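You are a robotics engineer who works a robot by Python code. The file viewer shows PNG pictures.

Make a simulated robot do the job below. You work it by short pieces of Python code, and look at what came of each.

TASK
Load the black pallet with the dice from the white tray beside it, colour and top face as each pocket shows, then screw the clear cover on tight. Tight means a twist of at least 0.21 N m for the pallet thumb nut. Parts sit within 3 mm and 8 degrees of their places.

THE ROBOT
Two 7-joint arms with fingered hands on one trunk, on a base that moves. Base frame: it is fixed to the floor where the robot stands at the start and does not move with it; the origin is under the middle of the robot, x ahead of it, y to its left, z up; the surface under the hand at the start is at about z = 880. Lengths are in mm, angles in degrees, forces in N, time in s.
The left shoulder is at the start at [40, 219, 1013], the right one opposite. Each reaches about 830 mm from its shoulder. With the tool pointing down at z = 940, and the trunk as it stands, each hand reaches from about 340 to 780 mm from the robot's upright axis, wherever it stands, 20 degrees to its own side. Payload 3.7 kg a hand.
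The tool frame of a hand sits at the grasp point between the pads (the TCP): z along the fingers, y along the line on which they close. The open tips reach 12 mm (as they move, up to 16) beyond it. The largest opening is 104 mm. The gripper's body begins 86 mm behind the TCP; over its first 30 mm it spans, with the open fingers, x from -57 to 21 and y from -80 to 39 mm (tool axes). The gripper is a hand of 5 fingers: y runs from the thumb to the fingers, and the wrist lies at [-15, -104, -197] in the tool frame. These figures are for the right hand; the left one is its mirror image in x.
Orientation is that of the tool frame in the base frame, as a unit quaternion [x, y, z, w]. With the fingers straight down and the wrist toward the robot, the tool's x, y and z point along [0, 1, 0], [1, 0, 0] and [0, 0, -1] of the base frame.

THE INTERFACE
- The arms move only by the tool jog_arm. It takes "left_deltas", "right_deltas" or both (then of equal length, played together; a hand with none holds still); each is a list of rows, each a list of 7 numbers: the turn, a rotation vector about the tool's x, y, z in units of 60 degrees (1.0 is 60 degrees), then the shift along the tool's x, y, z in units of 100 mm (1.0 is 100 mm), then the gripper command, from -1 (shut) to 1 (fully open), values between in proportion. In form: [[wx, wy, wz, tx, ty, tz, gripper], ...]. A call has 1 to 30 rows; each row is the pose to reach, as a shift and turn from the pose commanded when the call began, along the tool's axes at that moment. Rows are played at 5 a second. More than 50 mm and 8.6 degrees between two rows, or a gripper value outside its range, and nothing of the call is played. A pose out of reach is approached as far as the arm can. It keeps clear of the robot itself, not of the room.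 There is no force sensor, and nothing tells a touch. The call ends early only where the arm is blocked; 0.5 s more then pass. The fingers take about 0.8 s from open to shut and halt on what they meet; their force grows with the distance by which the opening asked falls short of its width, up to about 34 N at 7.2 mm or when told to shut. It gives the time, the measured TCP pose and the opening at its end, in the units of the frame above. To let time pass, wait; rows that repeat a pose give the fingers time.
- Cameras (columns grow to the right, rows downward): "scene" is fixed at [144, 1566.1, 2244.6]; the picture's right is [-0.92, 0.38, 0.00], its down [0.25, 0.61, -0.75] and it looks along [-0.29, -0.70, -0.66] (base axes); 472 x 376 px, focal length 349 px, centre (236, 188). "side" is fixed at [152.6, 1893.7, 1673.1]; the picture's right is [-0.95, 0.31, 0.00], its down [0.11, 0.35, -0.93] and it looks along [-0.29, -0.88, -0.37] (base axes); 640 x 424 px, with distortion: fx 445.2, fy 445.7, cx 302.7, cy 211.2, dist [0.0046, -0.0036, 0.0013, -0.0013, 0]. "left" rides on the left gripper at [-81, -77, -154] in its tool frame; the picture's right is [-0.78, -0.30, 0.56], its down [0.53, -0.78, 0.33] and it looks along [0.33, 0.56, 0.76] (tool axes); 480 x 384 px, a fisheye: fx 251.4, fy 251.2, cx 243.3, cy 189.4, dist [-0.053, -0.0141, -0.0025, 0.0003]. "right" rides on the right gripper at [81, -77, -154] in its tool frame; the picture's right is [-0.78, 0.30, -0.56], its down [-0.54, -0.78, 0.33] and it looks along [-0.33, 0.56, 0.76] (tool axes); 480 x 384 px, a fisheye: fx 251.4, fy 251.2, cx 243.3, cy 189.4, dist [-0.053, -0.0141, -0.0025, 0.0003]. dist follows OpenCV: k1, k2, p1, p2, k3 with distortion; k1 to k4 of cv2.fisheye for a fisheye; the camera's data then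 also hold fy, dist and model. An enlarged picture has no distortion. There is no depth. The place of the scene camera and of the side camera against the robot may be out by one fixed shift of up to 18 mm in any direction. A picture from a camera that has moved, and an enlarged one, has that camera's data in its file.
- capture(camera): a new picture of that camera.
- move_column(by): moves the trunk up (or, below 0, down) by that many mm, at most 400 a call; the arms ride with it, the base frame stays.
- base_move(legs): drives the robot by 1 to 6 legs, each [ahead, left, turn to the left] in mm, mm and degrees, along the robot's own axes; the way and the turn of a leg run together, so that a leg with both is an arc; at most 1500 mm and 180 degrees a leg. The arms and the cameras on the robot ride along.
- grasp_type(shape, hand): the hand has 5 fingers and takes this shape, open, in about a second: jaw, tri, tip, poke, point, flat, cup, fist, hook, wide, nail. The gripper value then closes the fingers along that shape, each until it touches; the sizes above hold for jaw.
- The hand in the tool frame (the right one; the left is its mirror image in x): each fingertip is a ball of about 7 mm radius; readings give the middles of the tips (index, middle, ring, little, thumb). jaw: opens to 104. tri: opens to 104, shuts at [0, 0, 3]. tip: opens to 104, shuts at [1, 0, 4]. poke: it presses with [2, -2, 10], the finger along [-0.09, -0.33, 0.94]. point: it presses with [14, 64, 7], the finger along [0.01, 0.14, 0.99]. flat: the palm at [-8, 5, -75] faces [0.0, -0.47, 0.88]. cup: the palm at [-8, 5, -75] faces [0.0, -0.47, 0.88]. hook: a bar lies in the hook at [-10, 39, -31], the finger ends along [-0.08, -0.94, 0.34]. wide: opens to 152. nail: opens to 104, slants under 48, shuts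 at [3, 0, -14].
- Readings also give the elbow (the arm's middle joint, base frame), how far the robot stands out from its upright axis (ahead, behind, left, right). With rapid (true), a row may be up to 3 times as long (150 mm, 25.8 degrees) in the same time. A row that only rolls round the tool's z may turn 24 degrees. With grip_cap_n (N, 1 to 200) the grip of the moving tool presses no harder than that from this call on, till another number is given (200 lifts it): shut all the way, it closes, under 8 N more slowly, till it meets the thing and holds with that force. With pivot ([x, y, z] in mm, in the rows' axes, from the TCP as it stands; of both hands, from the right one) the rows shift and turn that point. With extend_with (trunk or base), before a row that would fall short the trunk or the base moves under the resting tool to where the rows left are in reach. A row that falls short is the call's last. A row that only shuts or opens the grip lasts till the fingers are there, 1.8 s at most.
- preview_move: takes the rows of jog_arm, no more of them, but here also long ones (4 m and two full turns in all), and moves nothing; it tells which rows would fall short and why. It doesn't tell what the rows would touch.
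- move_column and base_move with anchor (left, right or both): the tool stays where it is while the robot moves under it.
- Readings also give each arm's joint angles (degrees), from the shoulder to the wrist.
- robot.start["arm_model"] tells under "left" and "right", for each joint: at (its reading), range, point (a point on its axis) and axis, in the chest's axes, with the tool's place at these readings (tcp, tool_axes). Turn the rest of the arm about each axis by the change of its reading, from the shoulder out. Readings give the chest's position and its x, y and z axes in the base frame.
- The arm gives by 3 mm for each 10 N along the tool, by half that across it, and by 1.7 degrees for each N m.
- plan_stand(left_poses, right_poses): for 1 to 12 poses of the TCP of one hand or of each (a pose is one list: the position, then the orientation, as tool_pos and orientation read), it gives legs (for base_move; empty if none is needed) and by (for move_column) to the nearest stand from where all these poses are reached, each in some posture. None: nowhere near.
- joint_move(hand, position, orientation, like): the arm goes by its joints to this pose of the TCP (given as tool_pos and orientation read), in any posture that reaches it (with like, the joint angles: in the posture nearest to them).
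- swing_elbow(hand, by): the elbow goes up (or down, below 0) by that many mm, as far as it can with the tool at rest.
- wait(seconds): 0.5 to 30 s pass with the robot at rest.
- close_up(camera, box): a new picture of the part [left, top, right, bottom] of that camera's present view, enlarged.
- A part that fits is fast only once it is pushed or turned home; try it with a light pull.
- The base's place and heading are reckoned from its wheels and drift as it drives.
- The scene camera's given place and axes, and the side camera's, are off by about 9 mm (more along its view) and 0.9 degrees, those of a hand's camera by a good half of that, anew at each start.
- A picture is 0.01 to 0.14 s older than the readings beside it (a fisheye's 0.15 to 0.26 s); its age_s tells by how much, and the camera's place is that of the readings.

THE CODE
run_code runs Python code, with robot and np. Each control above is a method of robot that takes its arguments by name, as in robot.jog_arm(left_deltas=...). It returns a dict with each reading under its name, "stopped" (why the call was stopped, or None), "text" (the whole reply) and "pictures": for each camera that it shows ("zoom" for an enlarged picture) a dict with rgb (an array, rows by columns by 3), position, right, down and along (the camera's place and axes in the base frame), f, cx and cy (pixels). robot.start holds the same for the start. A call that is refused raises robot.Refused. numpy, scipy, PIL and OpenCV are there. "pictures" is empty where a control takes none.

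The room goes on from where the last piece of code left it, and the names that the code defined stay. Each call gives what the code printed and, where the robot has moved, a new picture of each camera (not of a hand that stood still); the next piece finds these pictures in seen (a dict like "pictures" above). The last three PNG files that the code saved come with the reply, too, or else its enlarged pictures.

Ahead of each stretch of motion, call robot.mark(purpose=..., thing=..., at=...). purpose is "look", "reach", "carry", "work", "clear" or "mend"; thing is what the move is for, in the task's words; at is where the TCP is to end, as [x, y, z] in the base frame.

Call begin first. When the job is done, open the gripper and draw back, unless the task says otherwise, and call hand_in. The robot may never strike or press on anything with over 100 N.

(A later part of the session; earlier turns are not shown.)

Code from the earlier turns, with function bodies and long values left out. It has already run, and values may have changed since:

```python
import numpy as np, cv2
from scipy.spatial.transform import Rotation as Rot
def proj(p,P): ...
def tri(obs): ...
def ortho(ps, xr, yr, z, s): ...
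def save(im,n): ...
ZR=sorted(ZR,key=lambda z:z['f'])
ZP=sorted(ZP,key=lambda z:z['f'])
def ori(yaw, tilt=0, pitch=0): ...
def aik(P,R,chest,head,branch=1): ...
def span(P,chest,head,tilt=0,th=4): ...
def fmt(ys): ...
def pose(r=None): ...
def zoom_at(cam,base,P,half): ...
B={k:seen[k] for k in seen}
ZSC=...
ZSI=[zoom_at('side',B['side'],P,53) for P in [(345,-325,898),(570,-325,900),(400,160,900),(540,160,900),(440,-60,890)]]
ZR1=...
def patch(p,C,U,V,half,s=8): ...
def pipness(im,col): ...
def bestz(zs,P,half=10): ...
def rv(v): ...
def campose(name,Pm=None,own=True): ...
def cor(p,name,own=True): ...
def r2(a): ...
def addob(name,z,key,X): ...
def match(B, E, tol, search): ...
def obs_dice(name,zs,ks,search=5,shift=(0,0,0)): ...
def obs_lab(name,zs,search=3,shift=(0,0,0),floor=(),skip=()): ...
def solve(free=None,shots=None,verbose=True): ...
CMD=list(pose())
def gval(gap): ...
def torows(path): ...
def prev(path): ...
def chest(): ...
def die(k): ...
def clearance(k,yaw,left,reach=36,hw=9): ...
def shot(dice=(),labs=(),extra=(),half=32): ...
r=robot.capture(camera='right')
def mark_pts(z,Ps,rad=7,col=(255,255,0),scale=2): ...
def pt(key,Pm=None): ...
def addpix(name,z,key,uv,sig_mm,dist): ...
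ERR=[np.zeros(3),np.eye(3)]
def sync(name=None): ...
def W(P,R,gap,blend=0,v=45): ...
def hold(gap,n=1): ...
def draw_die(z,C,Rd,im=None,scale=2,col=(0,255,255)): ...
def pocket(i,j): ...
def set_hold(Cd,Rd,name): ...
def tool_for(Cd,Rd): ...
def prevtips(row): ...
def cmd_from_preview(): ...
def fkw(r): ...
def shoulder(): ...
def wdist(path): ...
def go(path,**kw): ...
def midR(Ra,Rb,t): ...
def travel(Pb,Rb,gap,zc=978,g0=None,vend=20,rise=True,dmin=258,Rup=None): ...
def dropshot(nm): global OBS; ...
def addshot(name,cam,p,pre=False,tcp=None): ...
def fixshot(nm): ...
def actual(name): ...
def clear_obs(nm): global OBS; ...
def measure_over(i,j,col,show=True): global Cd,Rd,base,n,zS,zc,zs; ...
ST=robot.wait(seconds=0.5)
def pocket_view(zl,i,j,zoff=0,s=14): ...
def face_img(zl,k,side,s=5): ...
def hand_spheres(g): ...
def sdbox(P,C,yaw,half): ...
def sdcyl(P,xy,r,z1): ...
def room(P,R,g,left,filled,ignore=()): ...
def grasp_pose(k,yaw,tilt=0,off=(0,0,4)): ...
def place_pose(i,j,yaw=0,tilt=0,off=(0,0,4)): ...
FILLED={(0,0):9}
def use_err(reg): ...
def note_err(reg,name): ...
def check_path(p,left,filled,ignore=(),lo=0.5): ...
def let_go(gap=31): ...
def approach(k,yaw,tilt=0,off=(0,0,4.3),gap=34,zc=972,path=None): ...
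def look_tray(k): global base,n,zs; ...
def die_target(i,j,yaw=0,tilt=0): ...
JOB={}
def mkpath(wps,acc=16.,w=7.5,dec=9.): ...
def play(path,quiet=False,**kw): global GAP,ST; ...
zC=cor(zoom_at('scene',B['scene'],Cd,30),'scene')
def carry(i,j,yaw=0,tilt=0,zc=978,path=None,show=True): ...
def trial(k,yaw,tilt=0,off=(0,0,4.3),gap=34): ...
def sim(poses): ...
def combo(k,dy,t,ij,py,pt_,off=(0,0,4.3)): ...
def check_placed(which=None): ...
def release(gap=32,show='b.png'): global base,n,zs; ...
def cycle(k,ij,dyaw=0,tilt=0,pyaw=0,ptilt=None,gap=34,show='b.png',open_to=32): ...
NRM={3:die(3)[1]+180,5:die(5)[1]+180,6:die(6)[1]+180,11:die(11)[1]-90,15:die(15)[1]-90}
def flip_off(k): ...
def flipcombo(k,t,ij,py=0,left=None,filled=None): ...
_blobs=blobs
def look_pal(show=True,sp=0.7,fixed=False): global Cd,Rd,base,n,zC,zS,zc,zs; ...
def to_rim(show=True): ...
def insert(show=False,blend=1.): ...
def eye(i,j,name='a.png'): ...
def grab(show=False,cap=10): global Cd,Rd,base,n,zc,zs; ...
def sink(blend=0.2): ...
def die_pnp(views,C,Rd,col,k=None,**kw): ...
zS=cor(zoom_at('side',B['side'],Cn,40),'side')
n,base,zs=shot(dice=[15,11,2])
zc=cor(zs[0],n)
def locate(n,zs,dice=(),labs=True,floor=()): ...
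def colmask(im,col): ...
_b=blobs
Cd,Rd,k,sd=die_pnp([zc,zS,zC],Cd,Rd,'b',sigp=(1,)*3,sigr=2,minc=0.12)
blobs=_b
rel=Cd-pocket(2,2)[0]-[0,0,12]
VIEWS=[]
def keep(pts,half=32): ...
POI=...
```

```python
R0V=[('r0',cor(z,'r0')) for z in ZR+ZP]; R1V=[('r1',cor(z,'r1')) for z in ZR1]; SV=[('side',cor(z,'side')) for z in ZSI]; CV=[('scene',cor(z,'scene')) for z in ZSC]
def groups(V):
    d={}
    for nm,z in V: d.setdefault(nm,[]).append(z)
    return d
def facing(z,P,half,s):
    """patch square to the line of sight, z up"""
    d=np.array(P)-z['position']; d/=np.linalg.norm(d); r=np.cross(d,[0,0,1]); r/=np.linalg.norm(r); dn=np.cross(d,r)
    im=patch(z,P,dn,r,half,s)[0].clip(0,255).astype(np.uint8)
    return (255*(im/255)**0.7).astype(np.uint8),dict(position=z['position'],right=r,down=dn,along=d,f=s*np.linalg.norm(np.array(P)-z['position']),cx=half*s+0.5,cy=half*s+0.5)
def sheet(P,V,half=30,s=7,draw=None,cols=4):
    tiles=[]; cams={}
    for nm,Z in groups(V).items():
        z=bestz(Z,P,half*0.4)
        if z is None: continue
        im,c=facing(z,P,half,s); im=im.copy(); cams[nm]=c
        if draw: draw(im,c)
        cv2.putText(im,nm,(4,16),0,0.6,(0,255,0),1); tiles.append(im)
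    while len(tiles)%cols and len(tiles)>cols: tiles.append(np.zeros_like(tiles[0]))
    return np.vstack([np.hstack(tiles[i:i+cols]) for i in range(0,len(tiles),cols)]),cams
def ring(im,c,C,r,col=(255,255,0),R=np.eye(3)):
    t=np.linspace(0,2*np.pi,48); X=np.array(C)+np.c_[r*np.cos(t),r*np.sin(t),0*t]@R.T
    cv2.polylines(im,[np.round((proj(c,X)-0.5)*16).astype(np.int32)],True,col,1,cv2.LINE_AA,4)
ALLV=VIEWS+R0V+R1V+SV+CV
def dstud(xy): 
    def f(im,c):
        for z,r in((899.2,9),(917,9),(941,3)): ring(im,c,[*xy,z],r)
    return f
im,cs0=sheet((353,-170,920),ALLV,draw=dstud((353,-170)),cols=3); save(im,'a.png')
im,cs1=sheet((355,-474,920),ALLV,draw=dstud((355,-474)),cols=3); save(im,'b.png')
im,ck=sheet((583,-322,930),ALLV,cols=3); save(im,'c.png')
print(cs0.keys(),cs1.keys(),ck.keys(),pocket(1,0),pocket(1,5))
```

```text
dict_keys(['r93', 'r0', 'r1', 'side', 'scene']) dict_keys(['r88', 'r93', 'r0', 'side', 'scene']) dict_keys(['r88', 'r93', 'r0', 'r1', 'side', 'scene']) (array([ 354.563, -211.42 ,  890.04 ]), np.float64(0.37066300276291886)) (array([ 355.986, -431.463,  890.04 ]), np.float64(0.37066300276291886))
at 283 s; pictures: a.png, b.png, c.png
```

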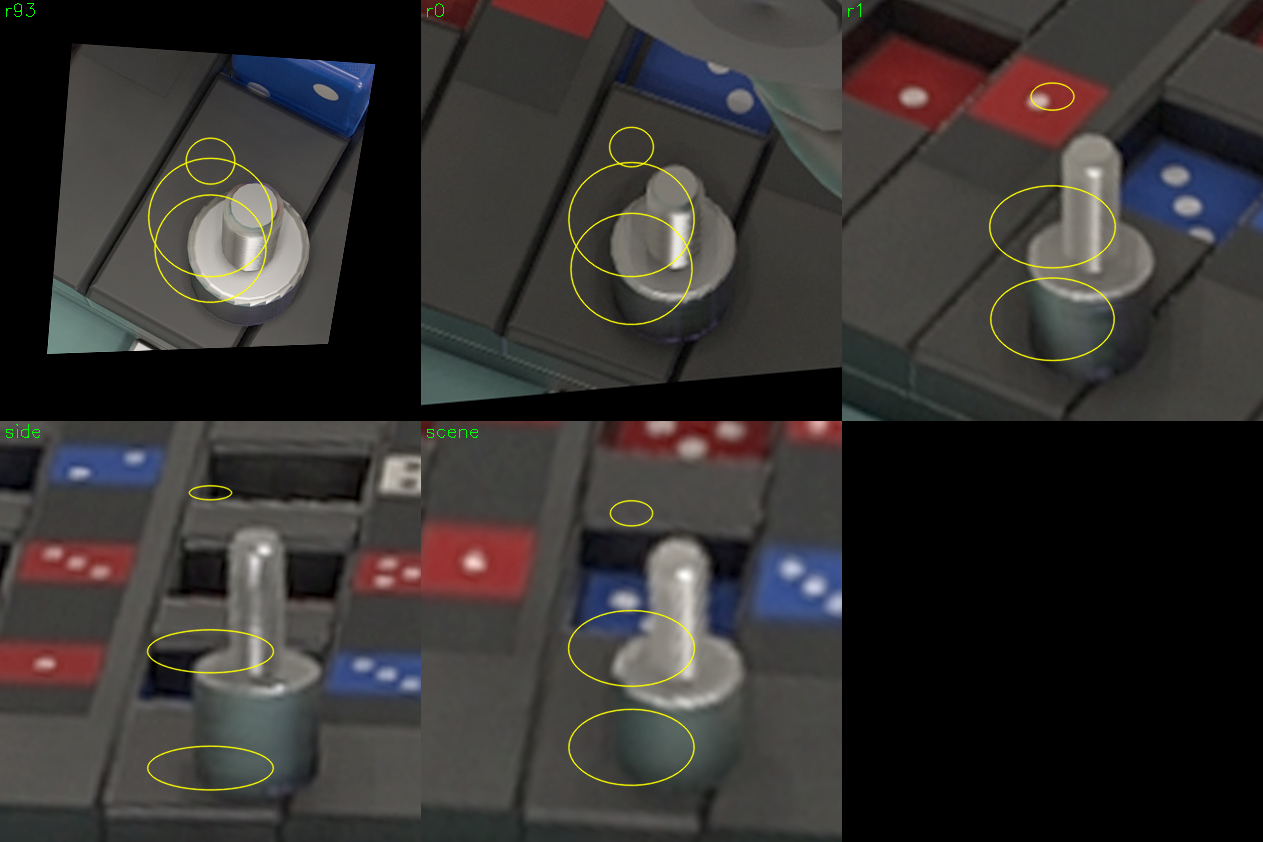

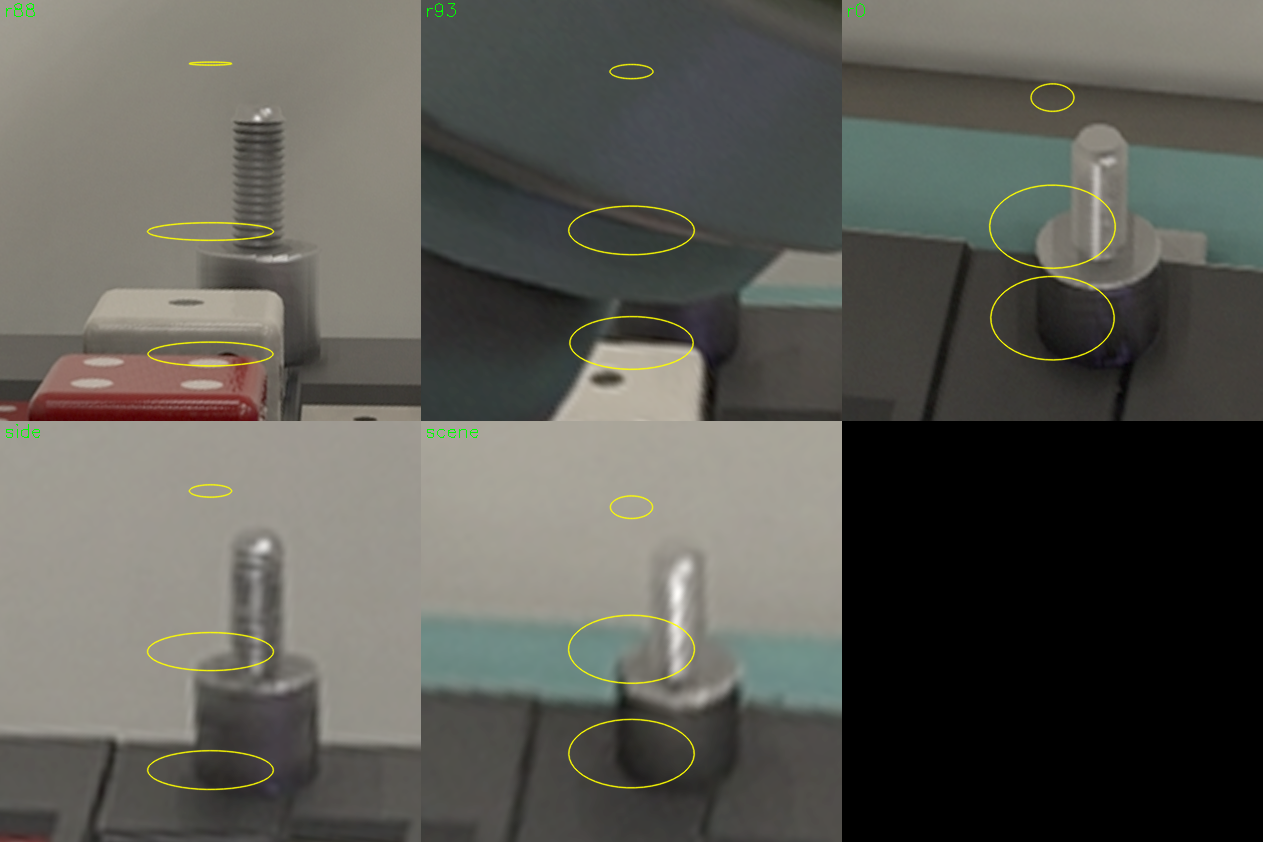

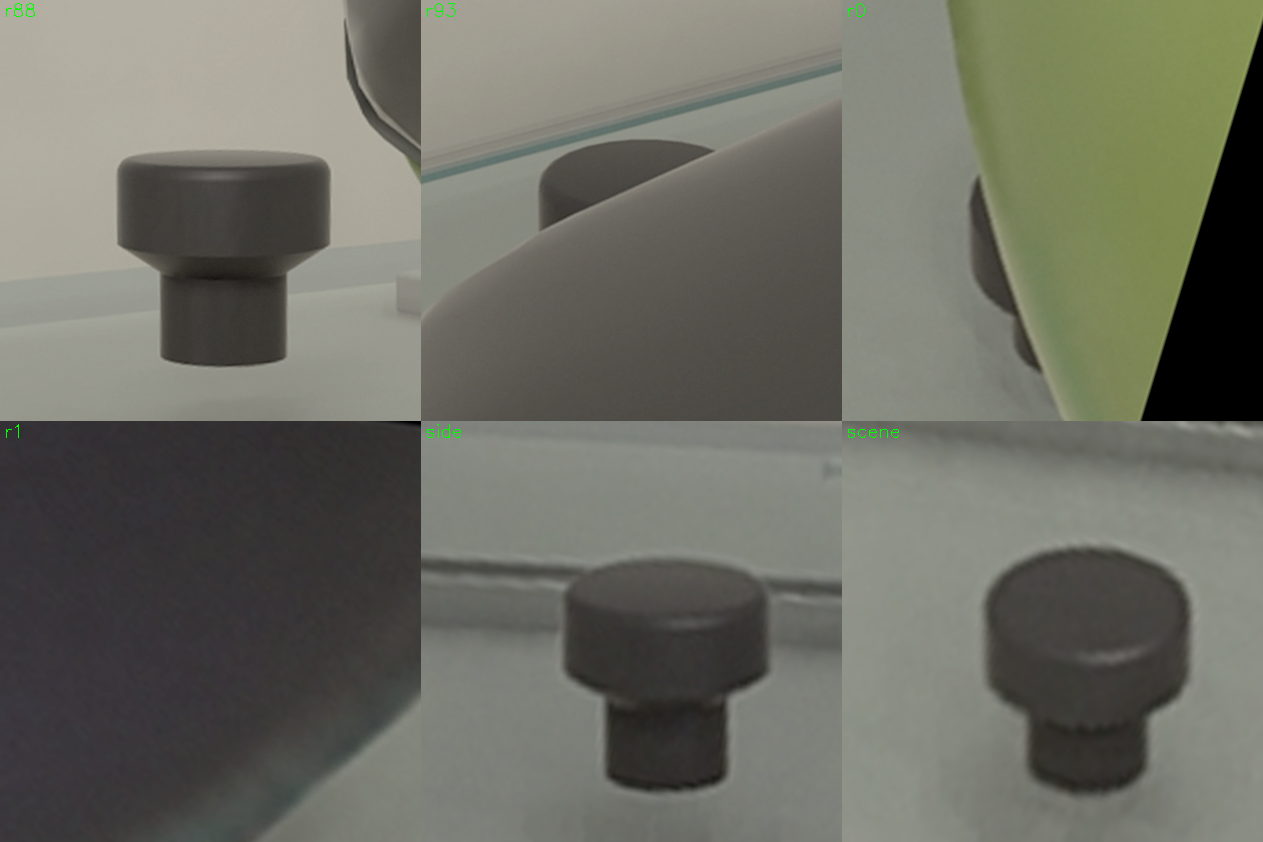

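```python
def T(c,**kw):
    X,res=tri([(c[k],v) for k,v in kw.items()]); print(X.round(2),np.round(res,2)); return X
s0t=T(cs0,r93=(254,204),r0=(252,187),r1=(249,152),side=(257,115),scene=(257,128)); s0s=T(cs0,r93=(249,246),r0=(252,243),r1=(249,258),side=(257,247),scene=(258,246))
s1t=T(cs1,r88=(258,106),r0=(257,138),side=(257,114),scene=(257,127)); s1s=T(cs1,r88=(258,248),r0=(257,247),side=(257,250),scene=(257,248))
kt=T(ck,r88=(224,158),side=(245,165),scene=(245,179)); kb=T(ck,r88=(224,356),side=(245,351),scene=(245,339))
im,ch0=sheet((577,-171,909),ALLV,half=15,s=14,cols=3); save(im,'a.png')
im,ch1=sheet((579,-473,909),ALLV,half=15,s=14,cols=3); save(im,'b.png')
im0,cn0=sheet((383,-60,890),ALLV,half=22,s=8,cols=5); im1,cn1=sheet((495,-72,890),ALLV,half=22,s=8,cols=5); w=max(im0.shape[1],im1.shape[1])
save(np.vstack([np.pad(i,((0,0),(0,w-i.shape[1]),(0,0))) for i in (im0,im1)]),'c.png')
```

```text
[ 346.29 -169.35  935.02] [0.16 0.3  0.53 0.07 0.62]
[ 346.22 -169.49  914.75] [0.07 0.25 0.18 0.14 0.15]
[ 348.26 -473.31  934.98] [0.1  0.04 0.15 0.03]
[ 348.18 -473.09  914.69] [0.1  0.07 0.14 0.03]
[ 577.47 -320.02  937.83] [0.26 0.11 0.22]
[ 577.55 -320.27  909.81] [0.09 0.09 0.06]
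at 283 s; pictures: a.png, b.png, c.png
```

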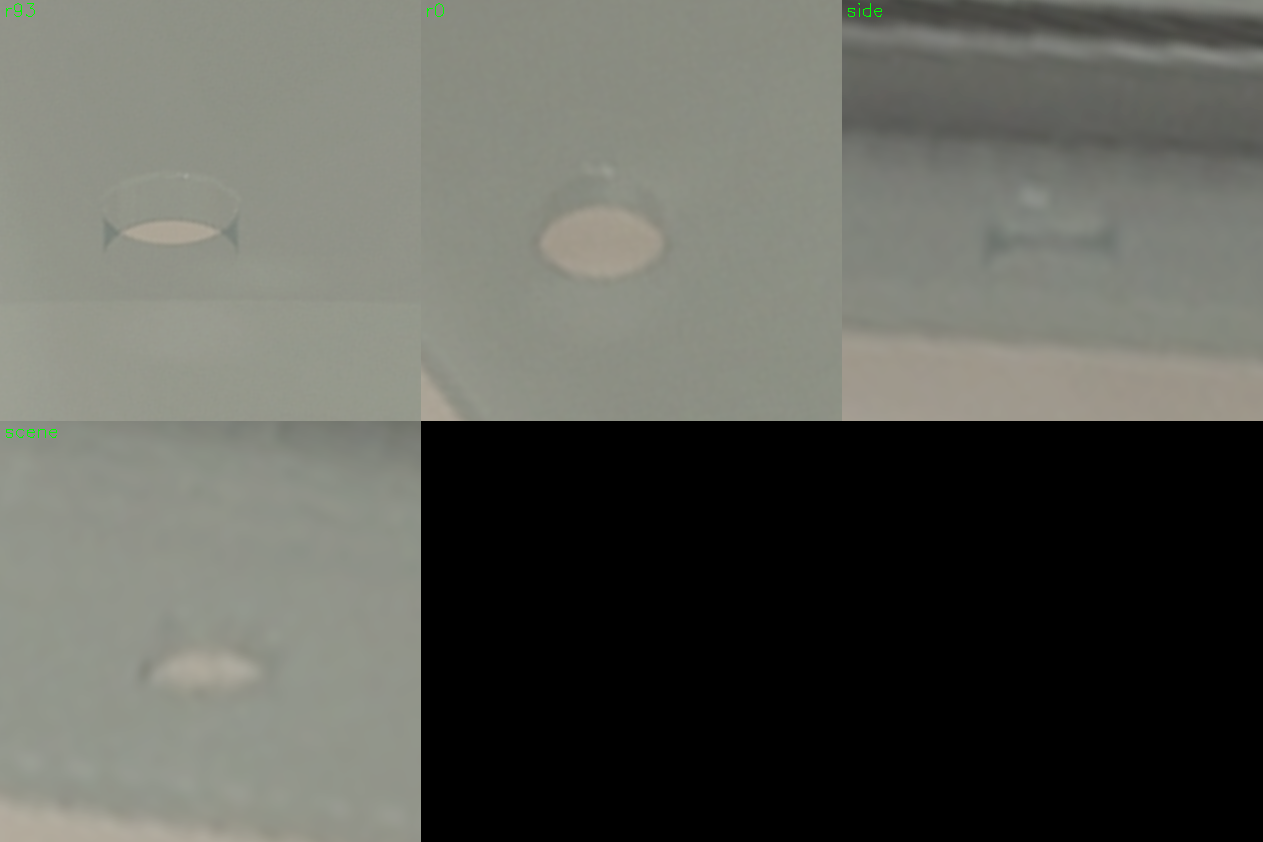

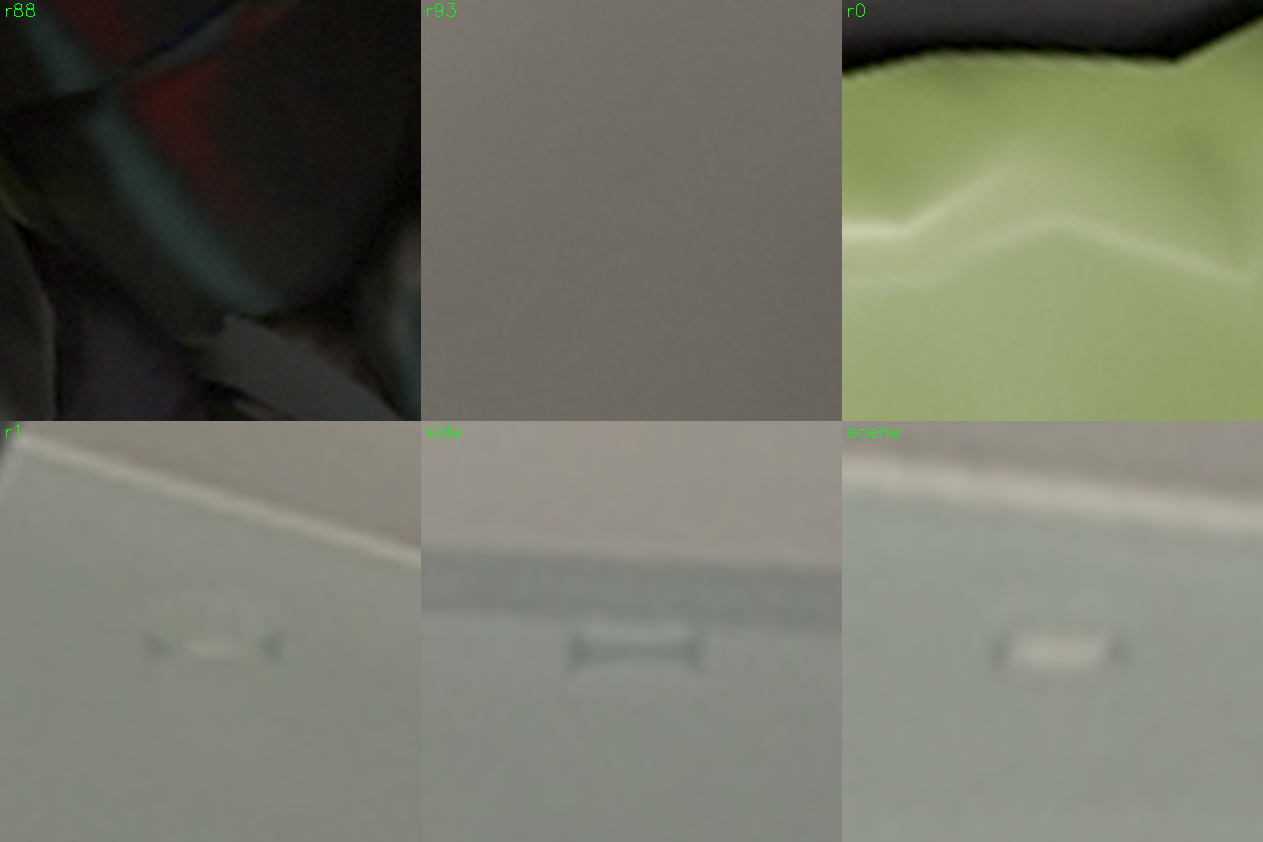

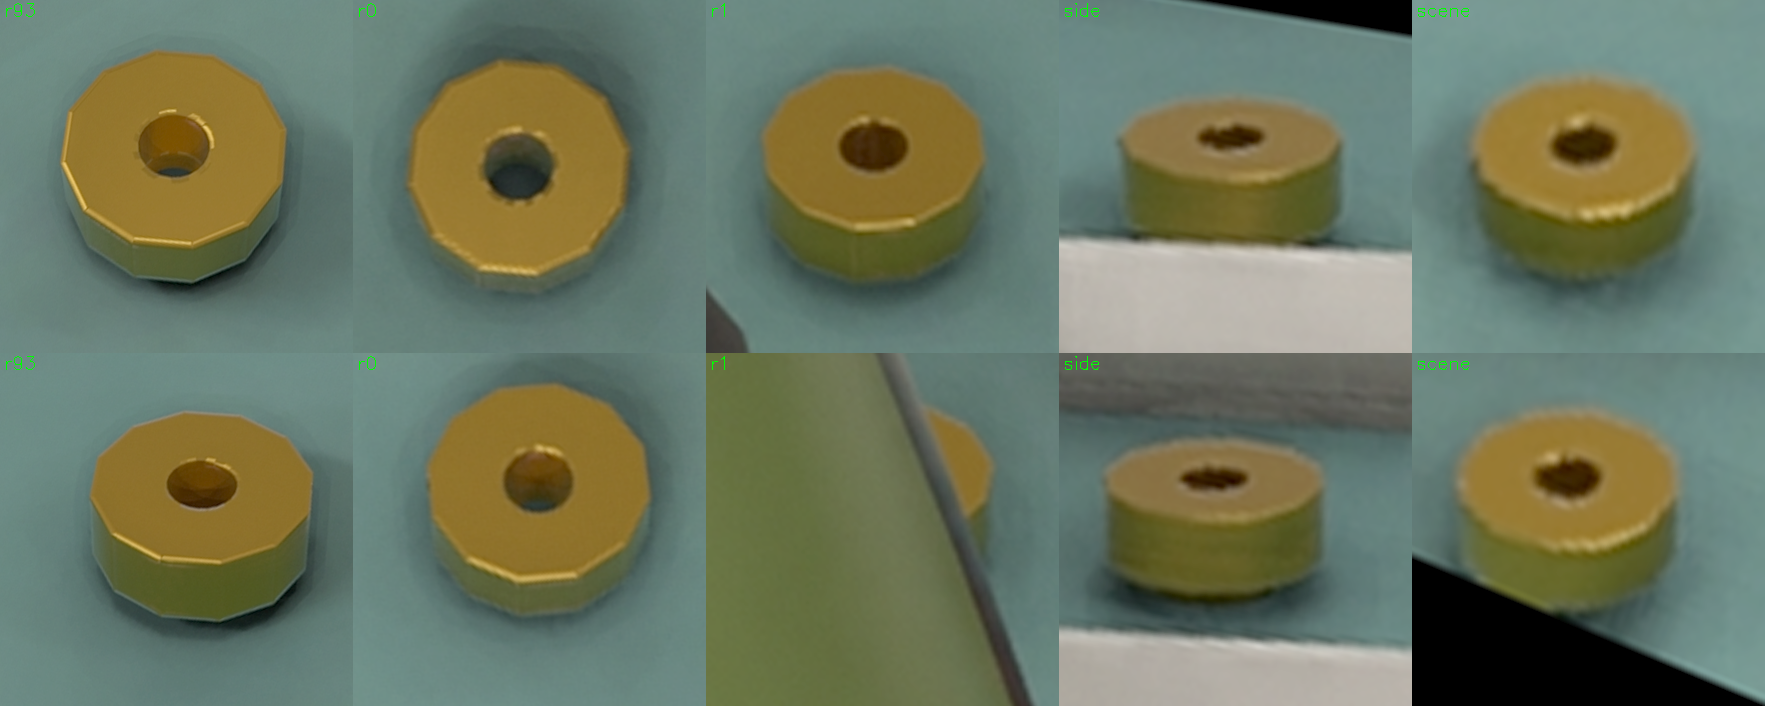

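```python
import inspect
h0=T(ch0,r93=(172,232),r0=(181,242),side=(208,241),scene=(205,249))
h1=T(ch1,r1=(212,227),side=(215,230),scene=(217,229))
n0=T(cn0,r93=(174,146),r0=(166,166),r1=(168,146),side=(172,137),scene=(172,145))
n1=T(cn1,r93=(202,131),r0=(185,128),side=(155,126),scene=(155,125))
print(np.linalg.norm(h0-h1),(h0+h1)/2,kt,kb,s0t,s1t,s0s,s1s)
print(VIEWS if len(str(VIEWS))<500 else len(VIEWS), len(ALLV))
```

```text
[ 576.62 -168.2   907.68] [0.04 0.08 0.03 0.07]
[ 578.54 -472.57  907.82] [0.16 0.12 0.12]
[383.45 -58.89 895.86] [0.05 0.13 0.14 0.13 0.07]
[498.18 -74.3  895.77] [0.11 0.09 0.1  0.12]
304.37419779666016 [ 577.579 -320.382  907.749] [ 577.473 -320.02   937.826] [ 577.553 -320.269  909.813] [ 346.289 -169.352  935.019] [ 348.265 -473.31   934.983] [ 346.22  -169.486  914.753] [ 348.185 -473.091  914.689]
21 95
at 283 s; pictures: none, as the robot has not moved
```

```python
a,_=sheet(n0-[0,0,6],ALLV,half=26,s=6,cols=4); save(a,'a.png')
b,_=sheet((s0t+s0s)/2-[0,0,6],ALLV,half=26,s=6,cols=4); save(b,'b.png')
c,_=sheet((kt+kb)/2,ALLV,half=40,s=4,cols=4); save(c,'c.png')
```

```text
at 283 s; pictures: a.png, b.png, c.png
```

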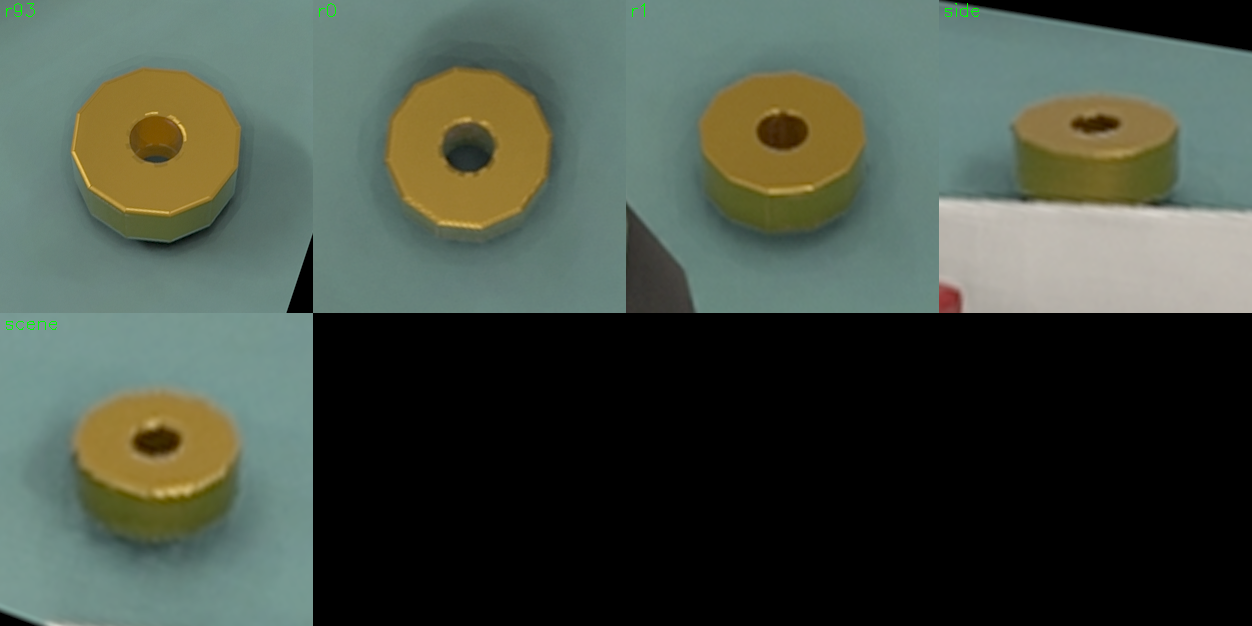

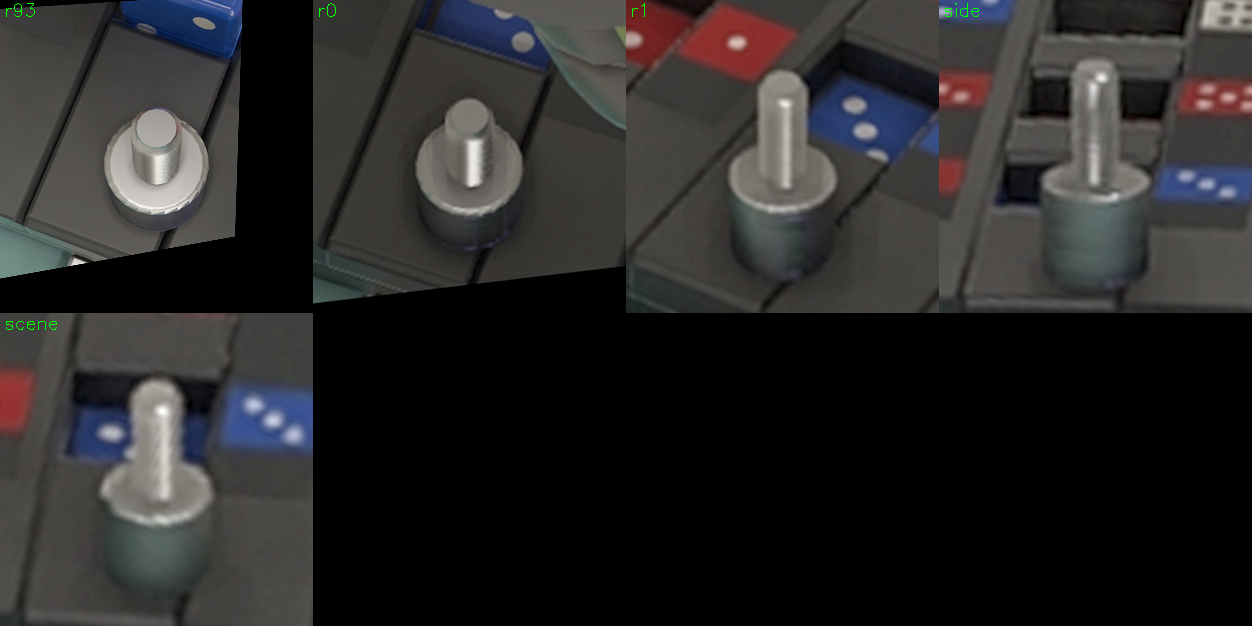

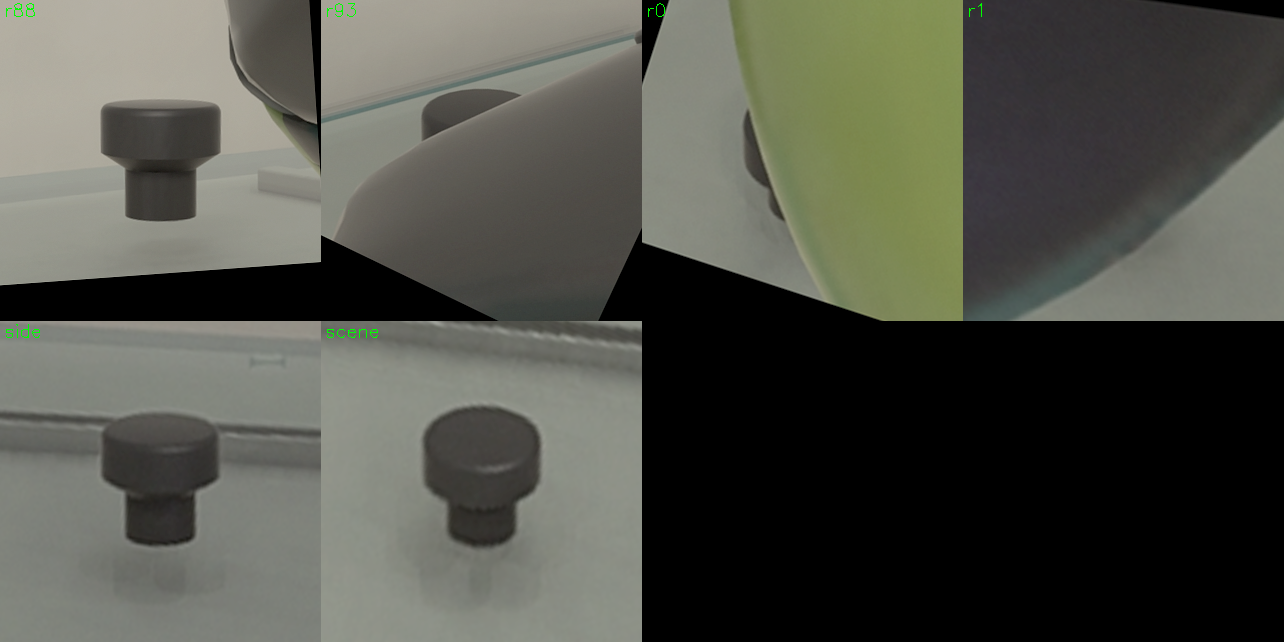

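```python
KN=np.array([577.55,-320.3,937.8]); SM=(s0t+s1t+s0s+s1s)/4; print(SM)
for yaw in (10,5,0,-5,-10,-20):
    R=ori(yaw)
    print(yaw,sim([(np.array([404.5,-210.5,975]),ori(0)),(np.r_[KN[:2],980],R),(np.r_[KN[:2],934],R),(np.r_[KN[:2],985],R),(np.r_[SM[:2],985],R),(np.r_[SM[:2],941],R)]))
base=robot.capture(camera='right')['pictures']['right']; im=cv2.resize(base['rgb'],None,fx=2,fy=2,interpolation=cv2.INTER_CUBIC)
P,R=pose()
for yaw,col in((5,(255,255,0)),(0,(0,255,0)),(-10,(255,0,0)),(-20,(255,0,255)),(-60,(0,255,255))):
    for s in(1,-1):
        X=P+R@(ori(yaw).T@np.array([0,152*s,-28])); uv=proj(base,X)[0]*2
        cv2.circle(im,tuple(int(v) for v in uv),5,col,1)
save(im,'a.png'); print(ST['text'])
```

```text
[ 347.24  -321.31   924.861]
10 ok
5 ok
0 ok
-5 ok
-10 ok
-20 ok
time: 283.2
left_tool_pos: [93.9, 634.4, 1287.7]
left_orientation: [0.5, 0.866, -0.001, -0.001]
left_finger_gap: 103.8
left_shape: jaw
left_fingertips: [[-5.7, 57.7, 3.0], [10.7, 59.3, 4.2], [28.9, 60.2, 0.3], [43.9, 56.4, -18.7], [0.9, -58.2, 1.9]]
left_joint angles: [107.6, 48.9, -47.2, 82.9, 72.6, -115.3, 25.3]
left_elbow: [-164.4, 618.2, 1240.9]
right_tool_pos: [404.2, -210.4, 910.9]
right_orientation: [0.707, 0.707, -0.001, 0.0]
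right_finger_gap: 32.9
right_shape: tip
right_fingertips: [[-0.7, 23.0, 3.8], [-7.8, -3.0, -49.3], [-25.0, -7.1, -57.7], [-37.3, -7.0, -64.4], [-0.1, -22.8, 3.7]]
right_joint angles: [71.3, 112.1, -87.9, 117.8, -120.5, 45.9, -128.4]
right_elbow: [61.0, -373.1, 1194.6]
right joints allow a turn about the tool's z of: [330.0, -20.0]
trunk travel left (down, up): [-400.0, 71.0]
robot x, y, heading: [-152.0, 102.9, 30.0]
stands out: [554.0, 346.0, 523.0, 617.0]
chest position: [-151.2, 104.7, 1160.3]
chest axes: [[0.866, 0.5001, -0.0007], [-0.5001, 0.866, 0.0007], [0.0009, -0.0003, 1.0]]
at 283 s; pictures: scene, side, a.png
```

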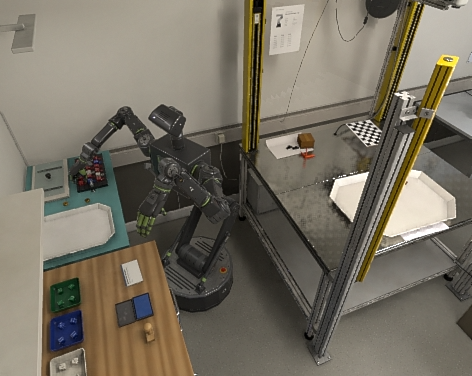

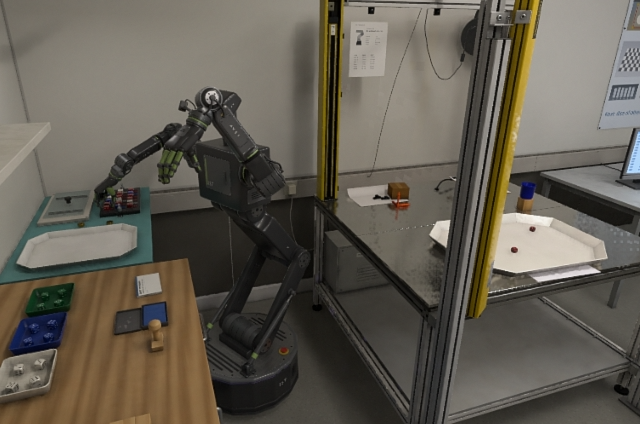

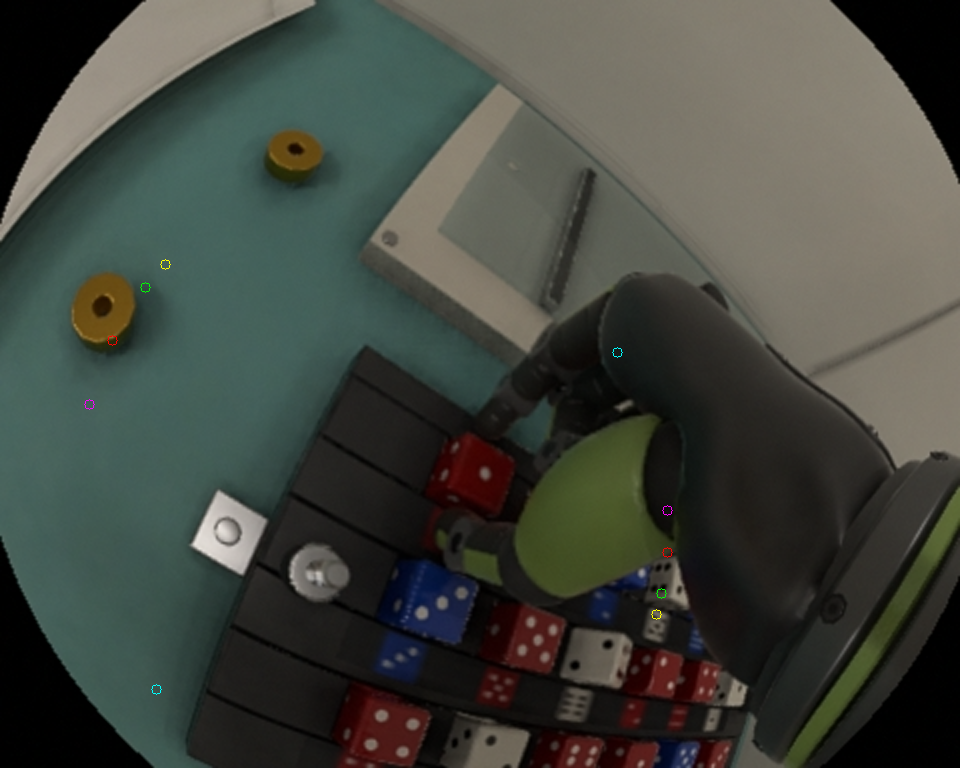

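```python
robot.mark(purpose='reach',thing='knob of the clear cover',at=[577.5,-320.3,975])
use_err('pal'); print(ERR[0])
RC=ori(5)
p=mkpath([(np.r_[CMD[0][:2],975],CMD[1],32,40,30),W([KN[0],KN[1],975],RC,60,0,40)])
print(len(p),[np.round(x[0]).tolist() for x in p])
go(p+[p[-1]])
r=robot.grasp_type(shape='tri',hand='right'); ST=r; GAP=104; print(r['right_fingertips'],r['right_finger_gap'],r['right_tool_pos'],r['stopped'])
n,base,zs=shot(labs=[(i,j) for i in range(3) for j in range(6)],extra=[KN,h0,h1]); print(len(zs))
zs_side=zoom_at('side',B['side'],np.array([347,-321,910]),30); zs_scene=zoom_at('scene',B['scene'],np.array([347,-321,910]),28)
save(cv2.resize(base['rgb'],None,fx=2,fy=2,interpolation=cv2.INTER_CUBIC),'a.png')
save(ortho(cor(zs_scene,'scene'),(260,440),(-500,-140),914,3),'b.png')
```

```text
[-0.303 -1.15   1.058]
10 [[405.0, -211.0, 922.0], [406.0, -211.0, 947.0], [419.0, -220.0, 970.0], [451.0, -240.0, 975.0], [484.0, -260.0, 975.0], [516.0, -280.0, 974.0], [542.0, -297.0, 974.0], [561.0, -309.0, 974.0], [573.0, -316.0, 974.0], [578.0, -319.0, 974.0]]
Traceback (most recent call last):
  File "code83", line 6, in <module>
    go(p+[p[-1]])
    ~~^^^^^^^^^^^
  File "code26", line 7, in go
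    if 'every row is in reach' not in t: raise RuntimeError('preview: '+t)
                                         ^^^^^^^^^^^^^^^^^^^^^^^^^^^^^^^^^
RuntimeError: preview: right hand would fall short: row 8, 9, 10, 11 (row 8: joint 7 at its end (1 is at the shoulder); short by 24.0 mm and 1.0 degrees; another posture of the arm reaches the last pose; with extend_with the robot looks for a place from which the rows are in reach)
right fingertips at the last pose, as now bent (base frame): [[601.0, -317.0, 971.0], [576.0, -328.0, 1025.0], [573.0, -345.0, 1033.0], [574.0, -357.0, 1039.0], [555.0, -321.0, 972.0]]
at 283 s; pictures: scene, side
```

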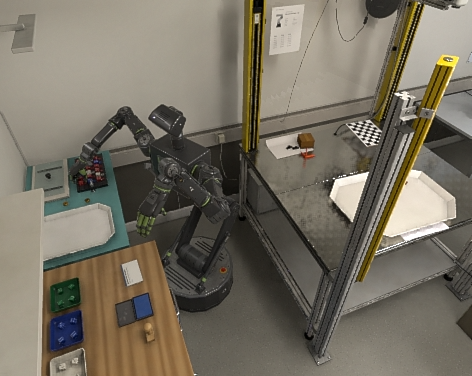

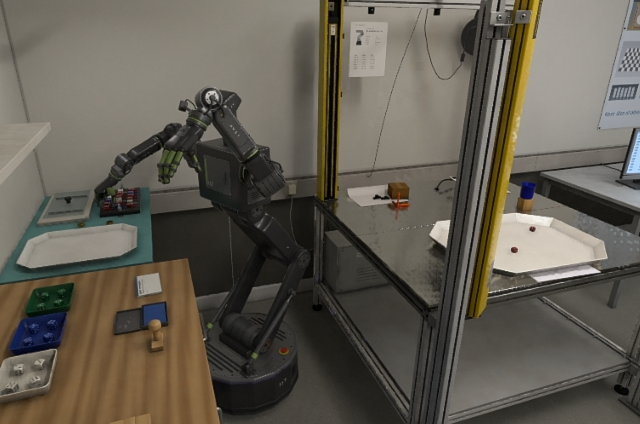

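```python
def pv(wps):
    t=prev(mkpath(wps)).split('\n')[0]; return 'ok' if 'every row' in t else t[28:150]
up=(np.r_[CMD[0][:2],975],CMD[1],32,40,30)
for yaw in (2,0,-3,-6,-10,-15):
  for tilt in (0,5):
    R=ori(yaw,tilt)
    print(yaw,tilt,pv([up,W([KN[0],KN[1],975],R,60,0,40),W([KN[0],KN[1],934],R,60,0,40)]))
```

```text
2 0  row 8, 9, 10, 11 (row 8: joint 7 at its end (1 is at the shoulder); short by 30.0 mm and 0.0 degrees; another posture of 
2 5  row 8, 9, 10, 11 (row 8: joint 7 at its end (1 is at the shoulder); short by 17.0 mm and 0.0 degrees; another posture of 
0 0  row 8, 9, 10, 11 (row 8: joint 7 at its end (1 is at the shoulder); short by 19.0 mm and 0.0 degrees; another posture of 
0 5 ok
-3 0 ok
-3 5 ok
-6 0 ok
-6 5 ok
-10 0 ok
-10 5 ok
-15 0 ok
-15 5 ok
at 283 s; pictures: scene, side
```

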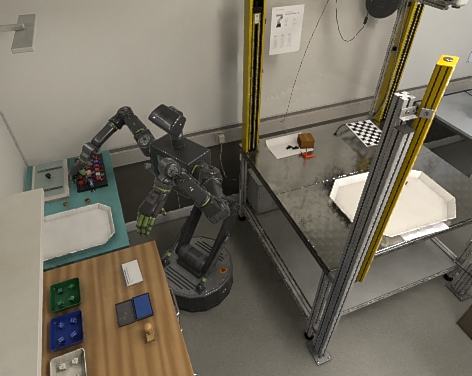

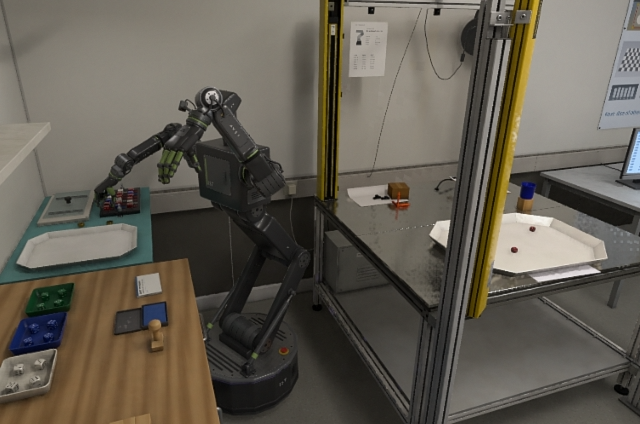

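```python
robot.mark(purpose='reach',thing='knob of the clear cover',at=[577.5,-320.3,975])
RC=ori(-4)
p=mkpath([(np.r_[CMD[0][:2],975],CMD[1],32,40,30),W([KN[0],KN[1],975],RC,80,0,40)])
go(p)
r=robot.grasp_type(shape='tri',hand='right'); ST=r; GAP=104; print(r['right_fingertips'],r['right_finger_gap'],r['right_tool_pos'],r['stopped'])
n,base,zs=shot(labs=[(i,j) for i in range(3) for j in range(6)],extra=[KN,h0,h1]); print(len(zs))
zs_side=zoom_at('side',B['side'],np.array([347,-321,910]),30); zs_scene=zoom_at('scene',B['scene'],np.array([347,-321,910]),28)
save(cv2.resize(base['rgb'],None,fx=2,fy=2,interpolation=cv2.INTER_CUBIC),'a.png')
save(ortho(cor(zs_scene,'scene'),(260,440),(-500,-140),914,3),'b.png')
```

```text
t286.2 n10 tcp [ 578.3 -320.9  973.7] err [ 0.4 -1.8 -0.2] [0.1 0.2 0.3] gap 78.8 q [  75   88  -72   60  -96   56 -172] elb [ 178 -324 1160] 
[[8.6, 58.4, 2.8], [-8.6, 52.8, 4.1], [-24.9, -7.0, -55.4], [-36.4, -8.2, -62.1], [0.0, -58.8, 2.2]] 100.3 [578.2, -320.9, 973.6] None
3
at 287 s; pictures: scene, right, side, a.png, b.png
```

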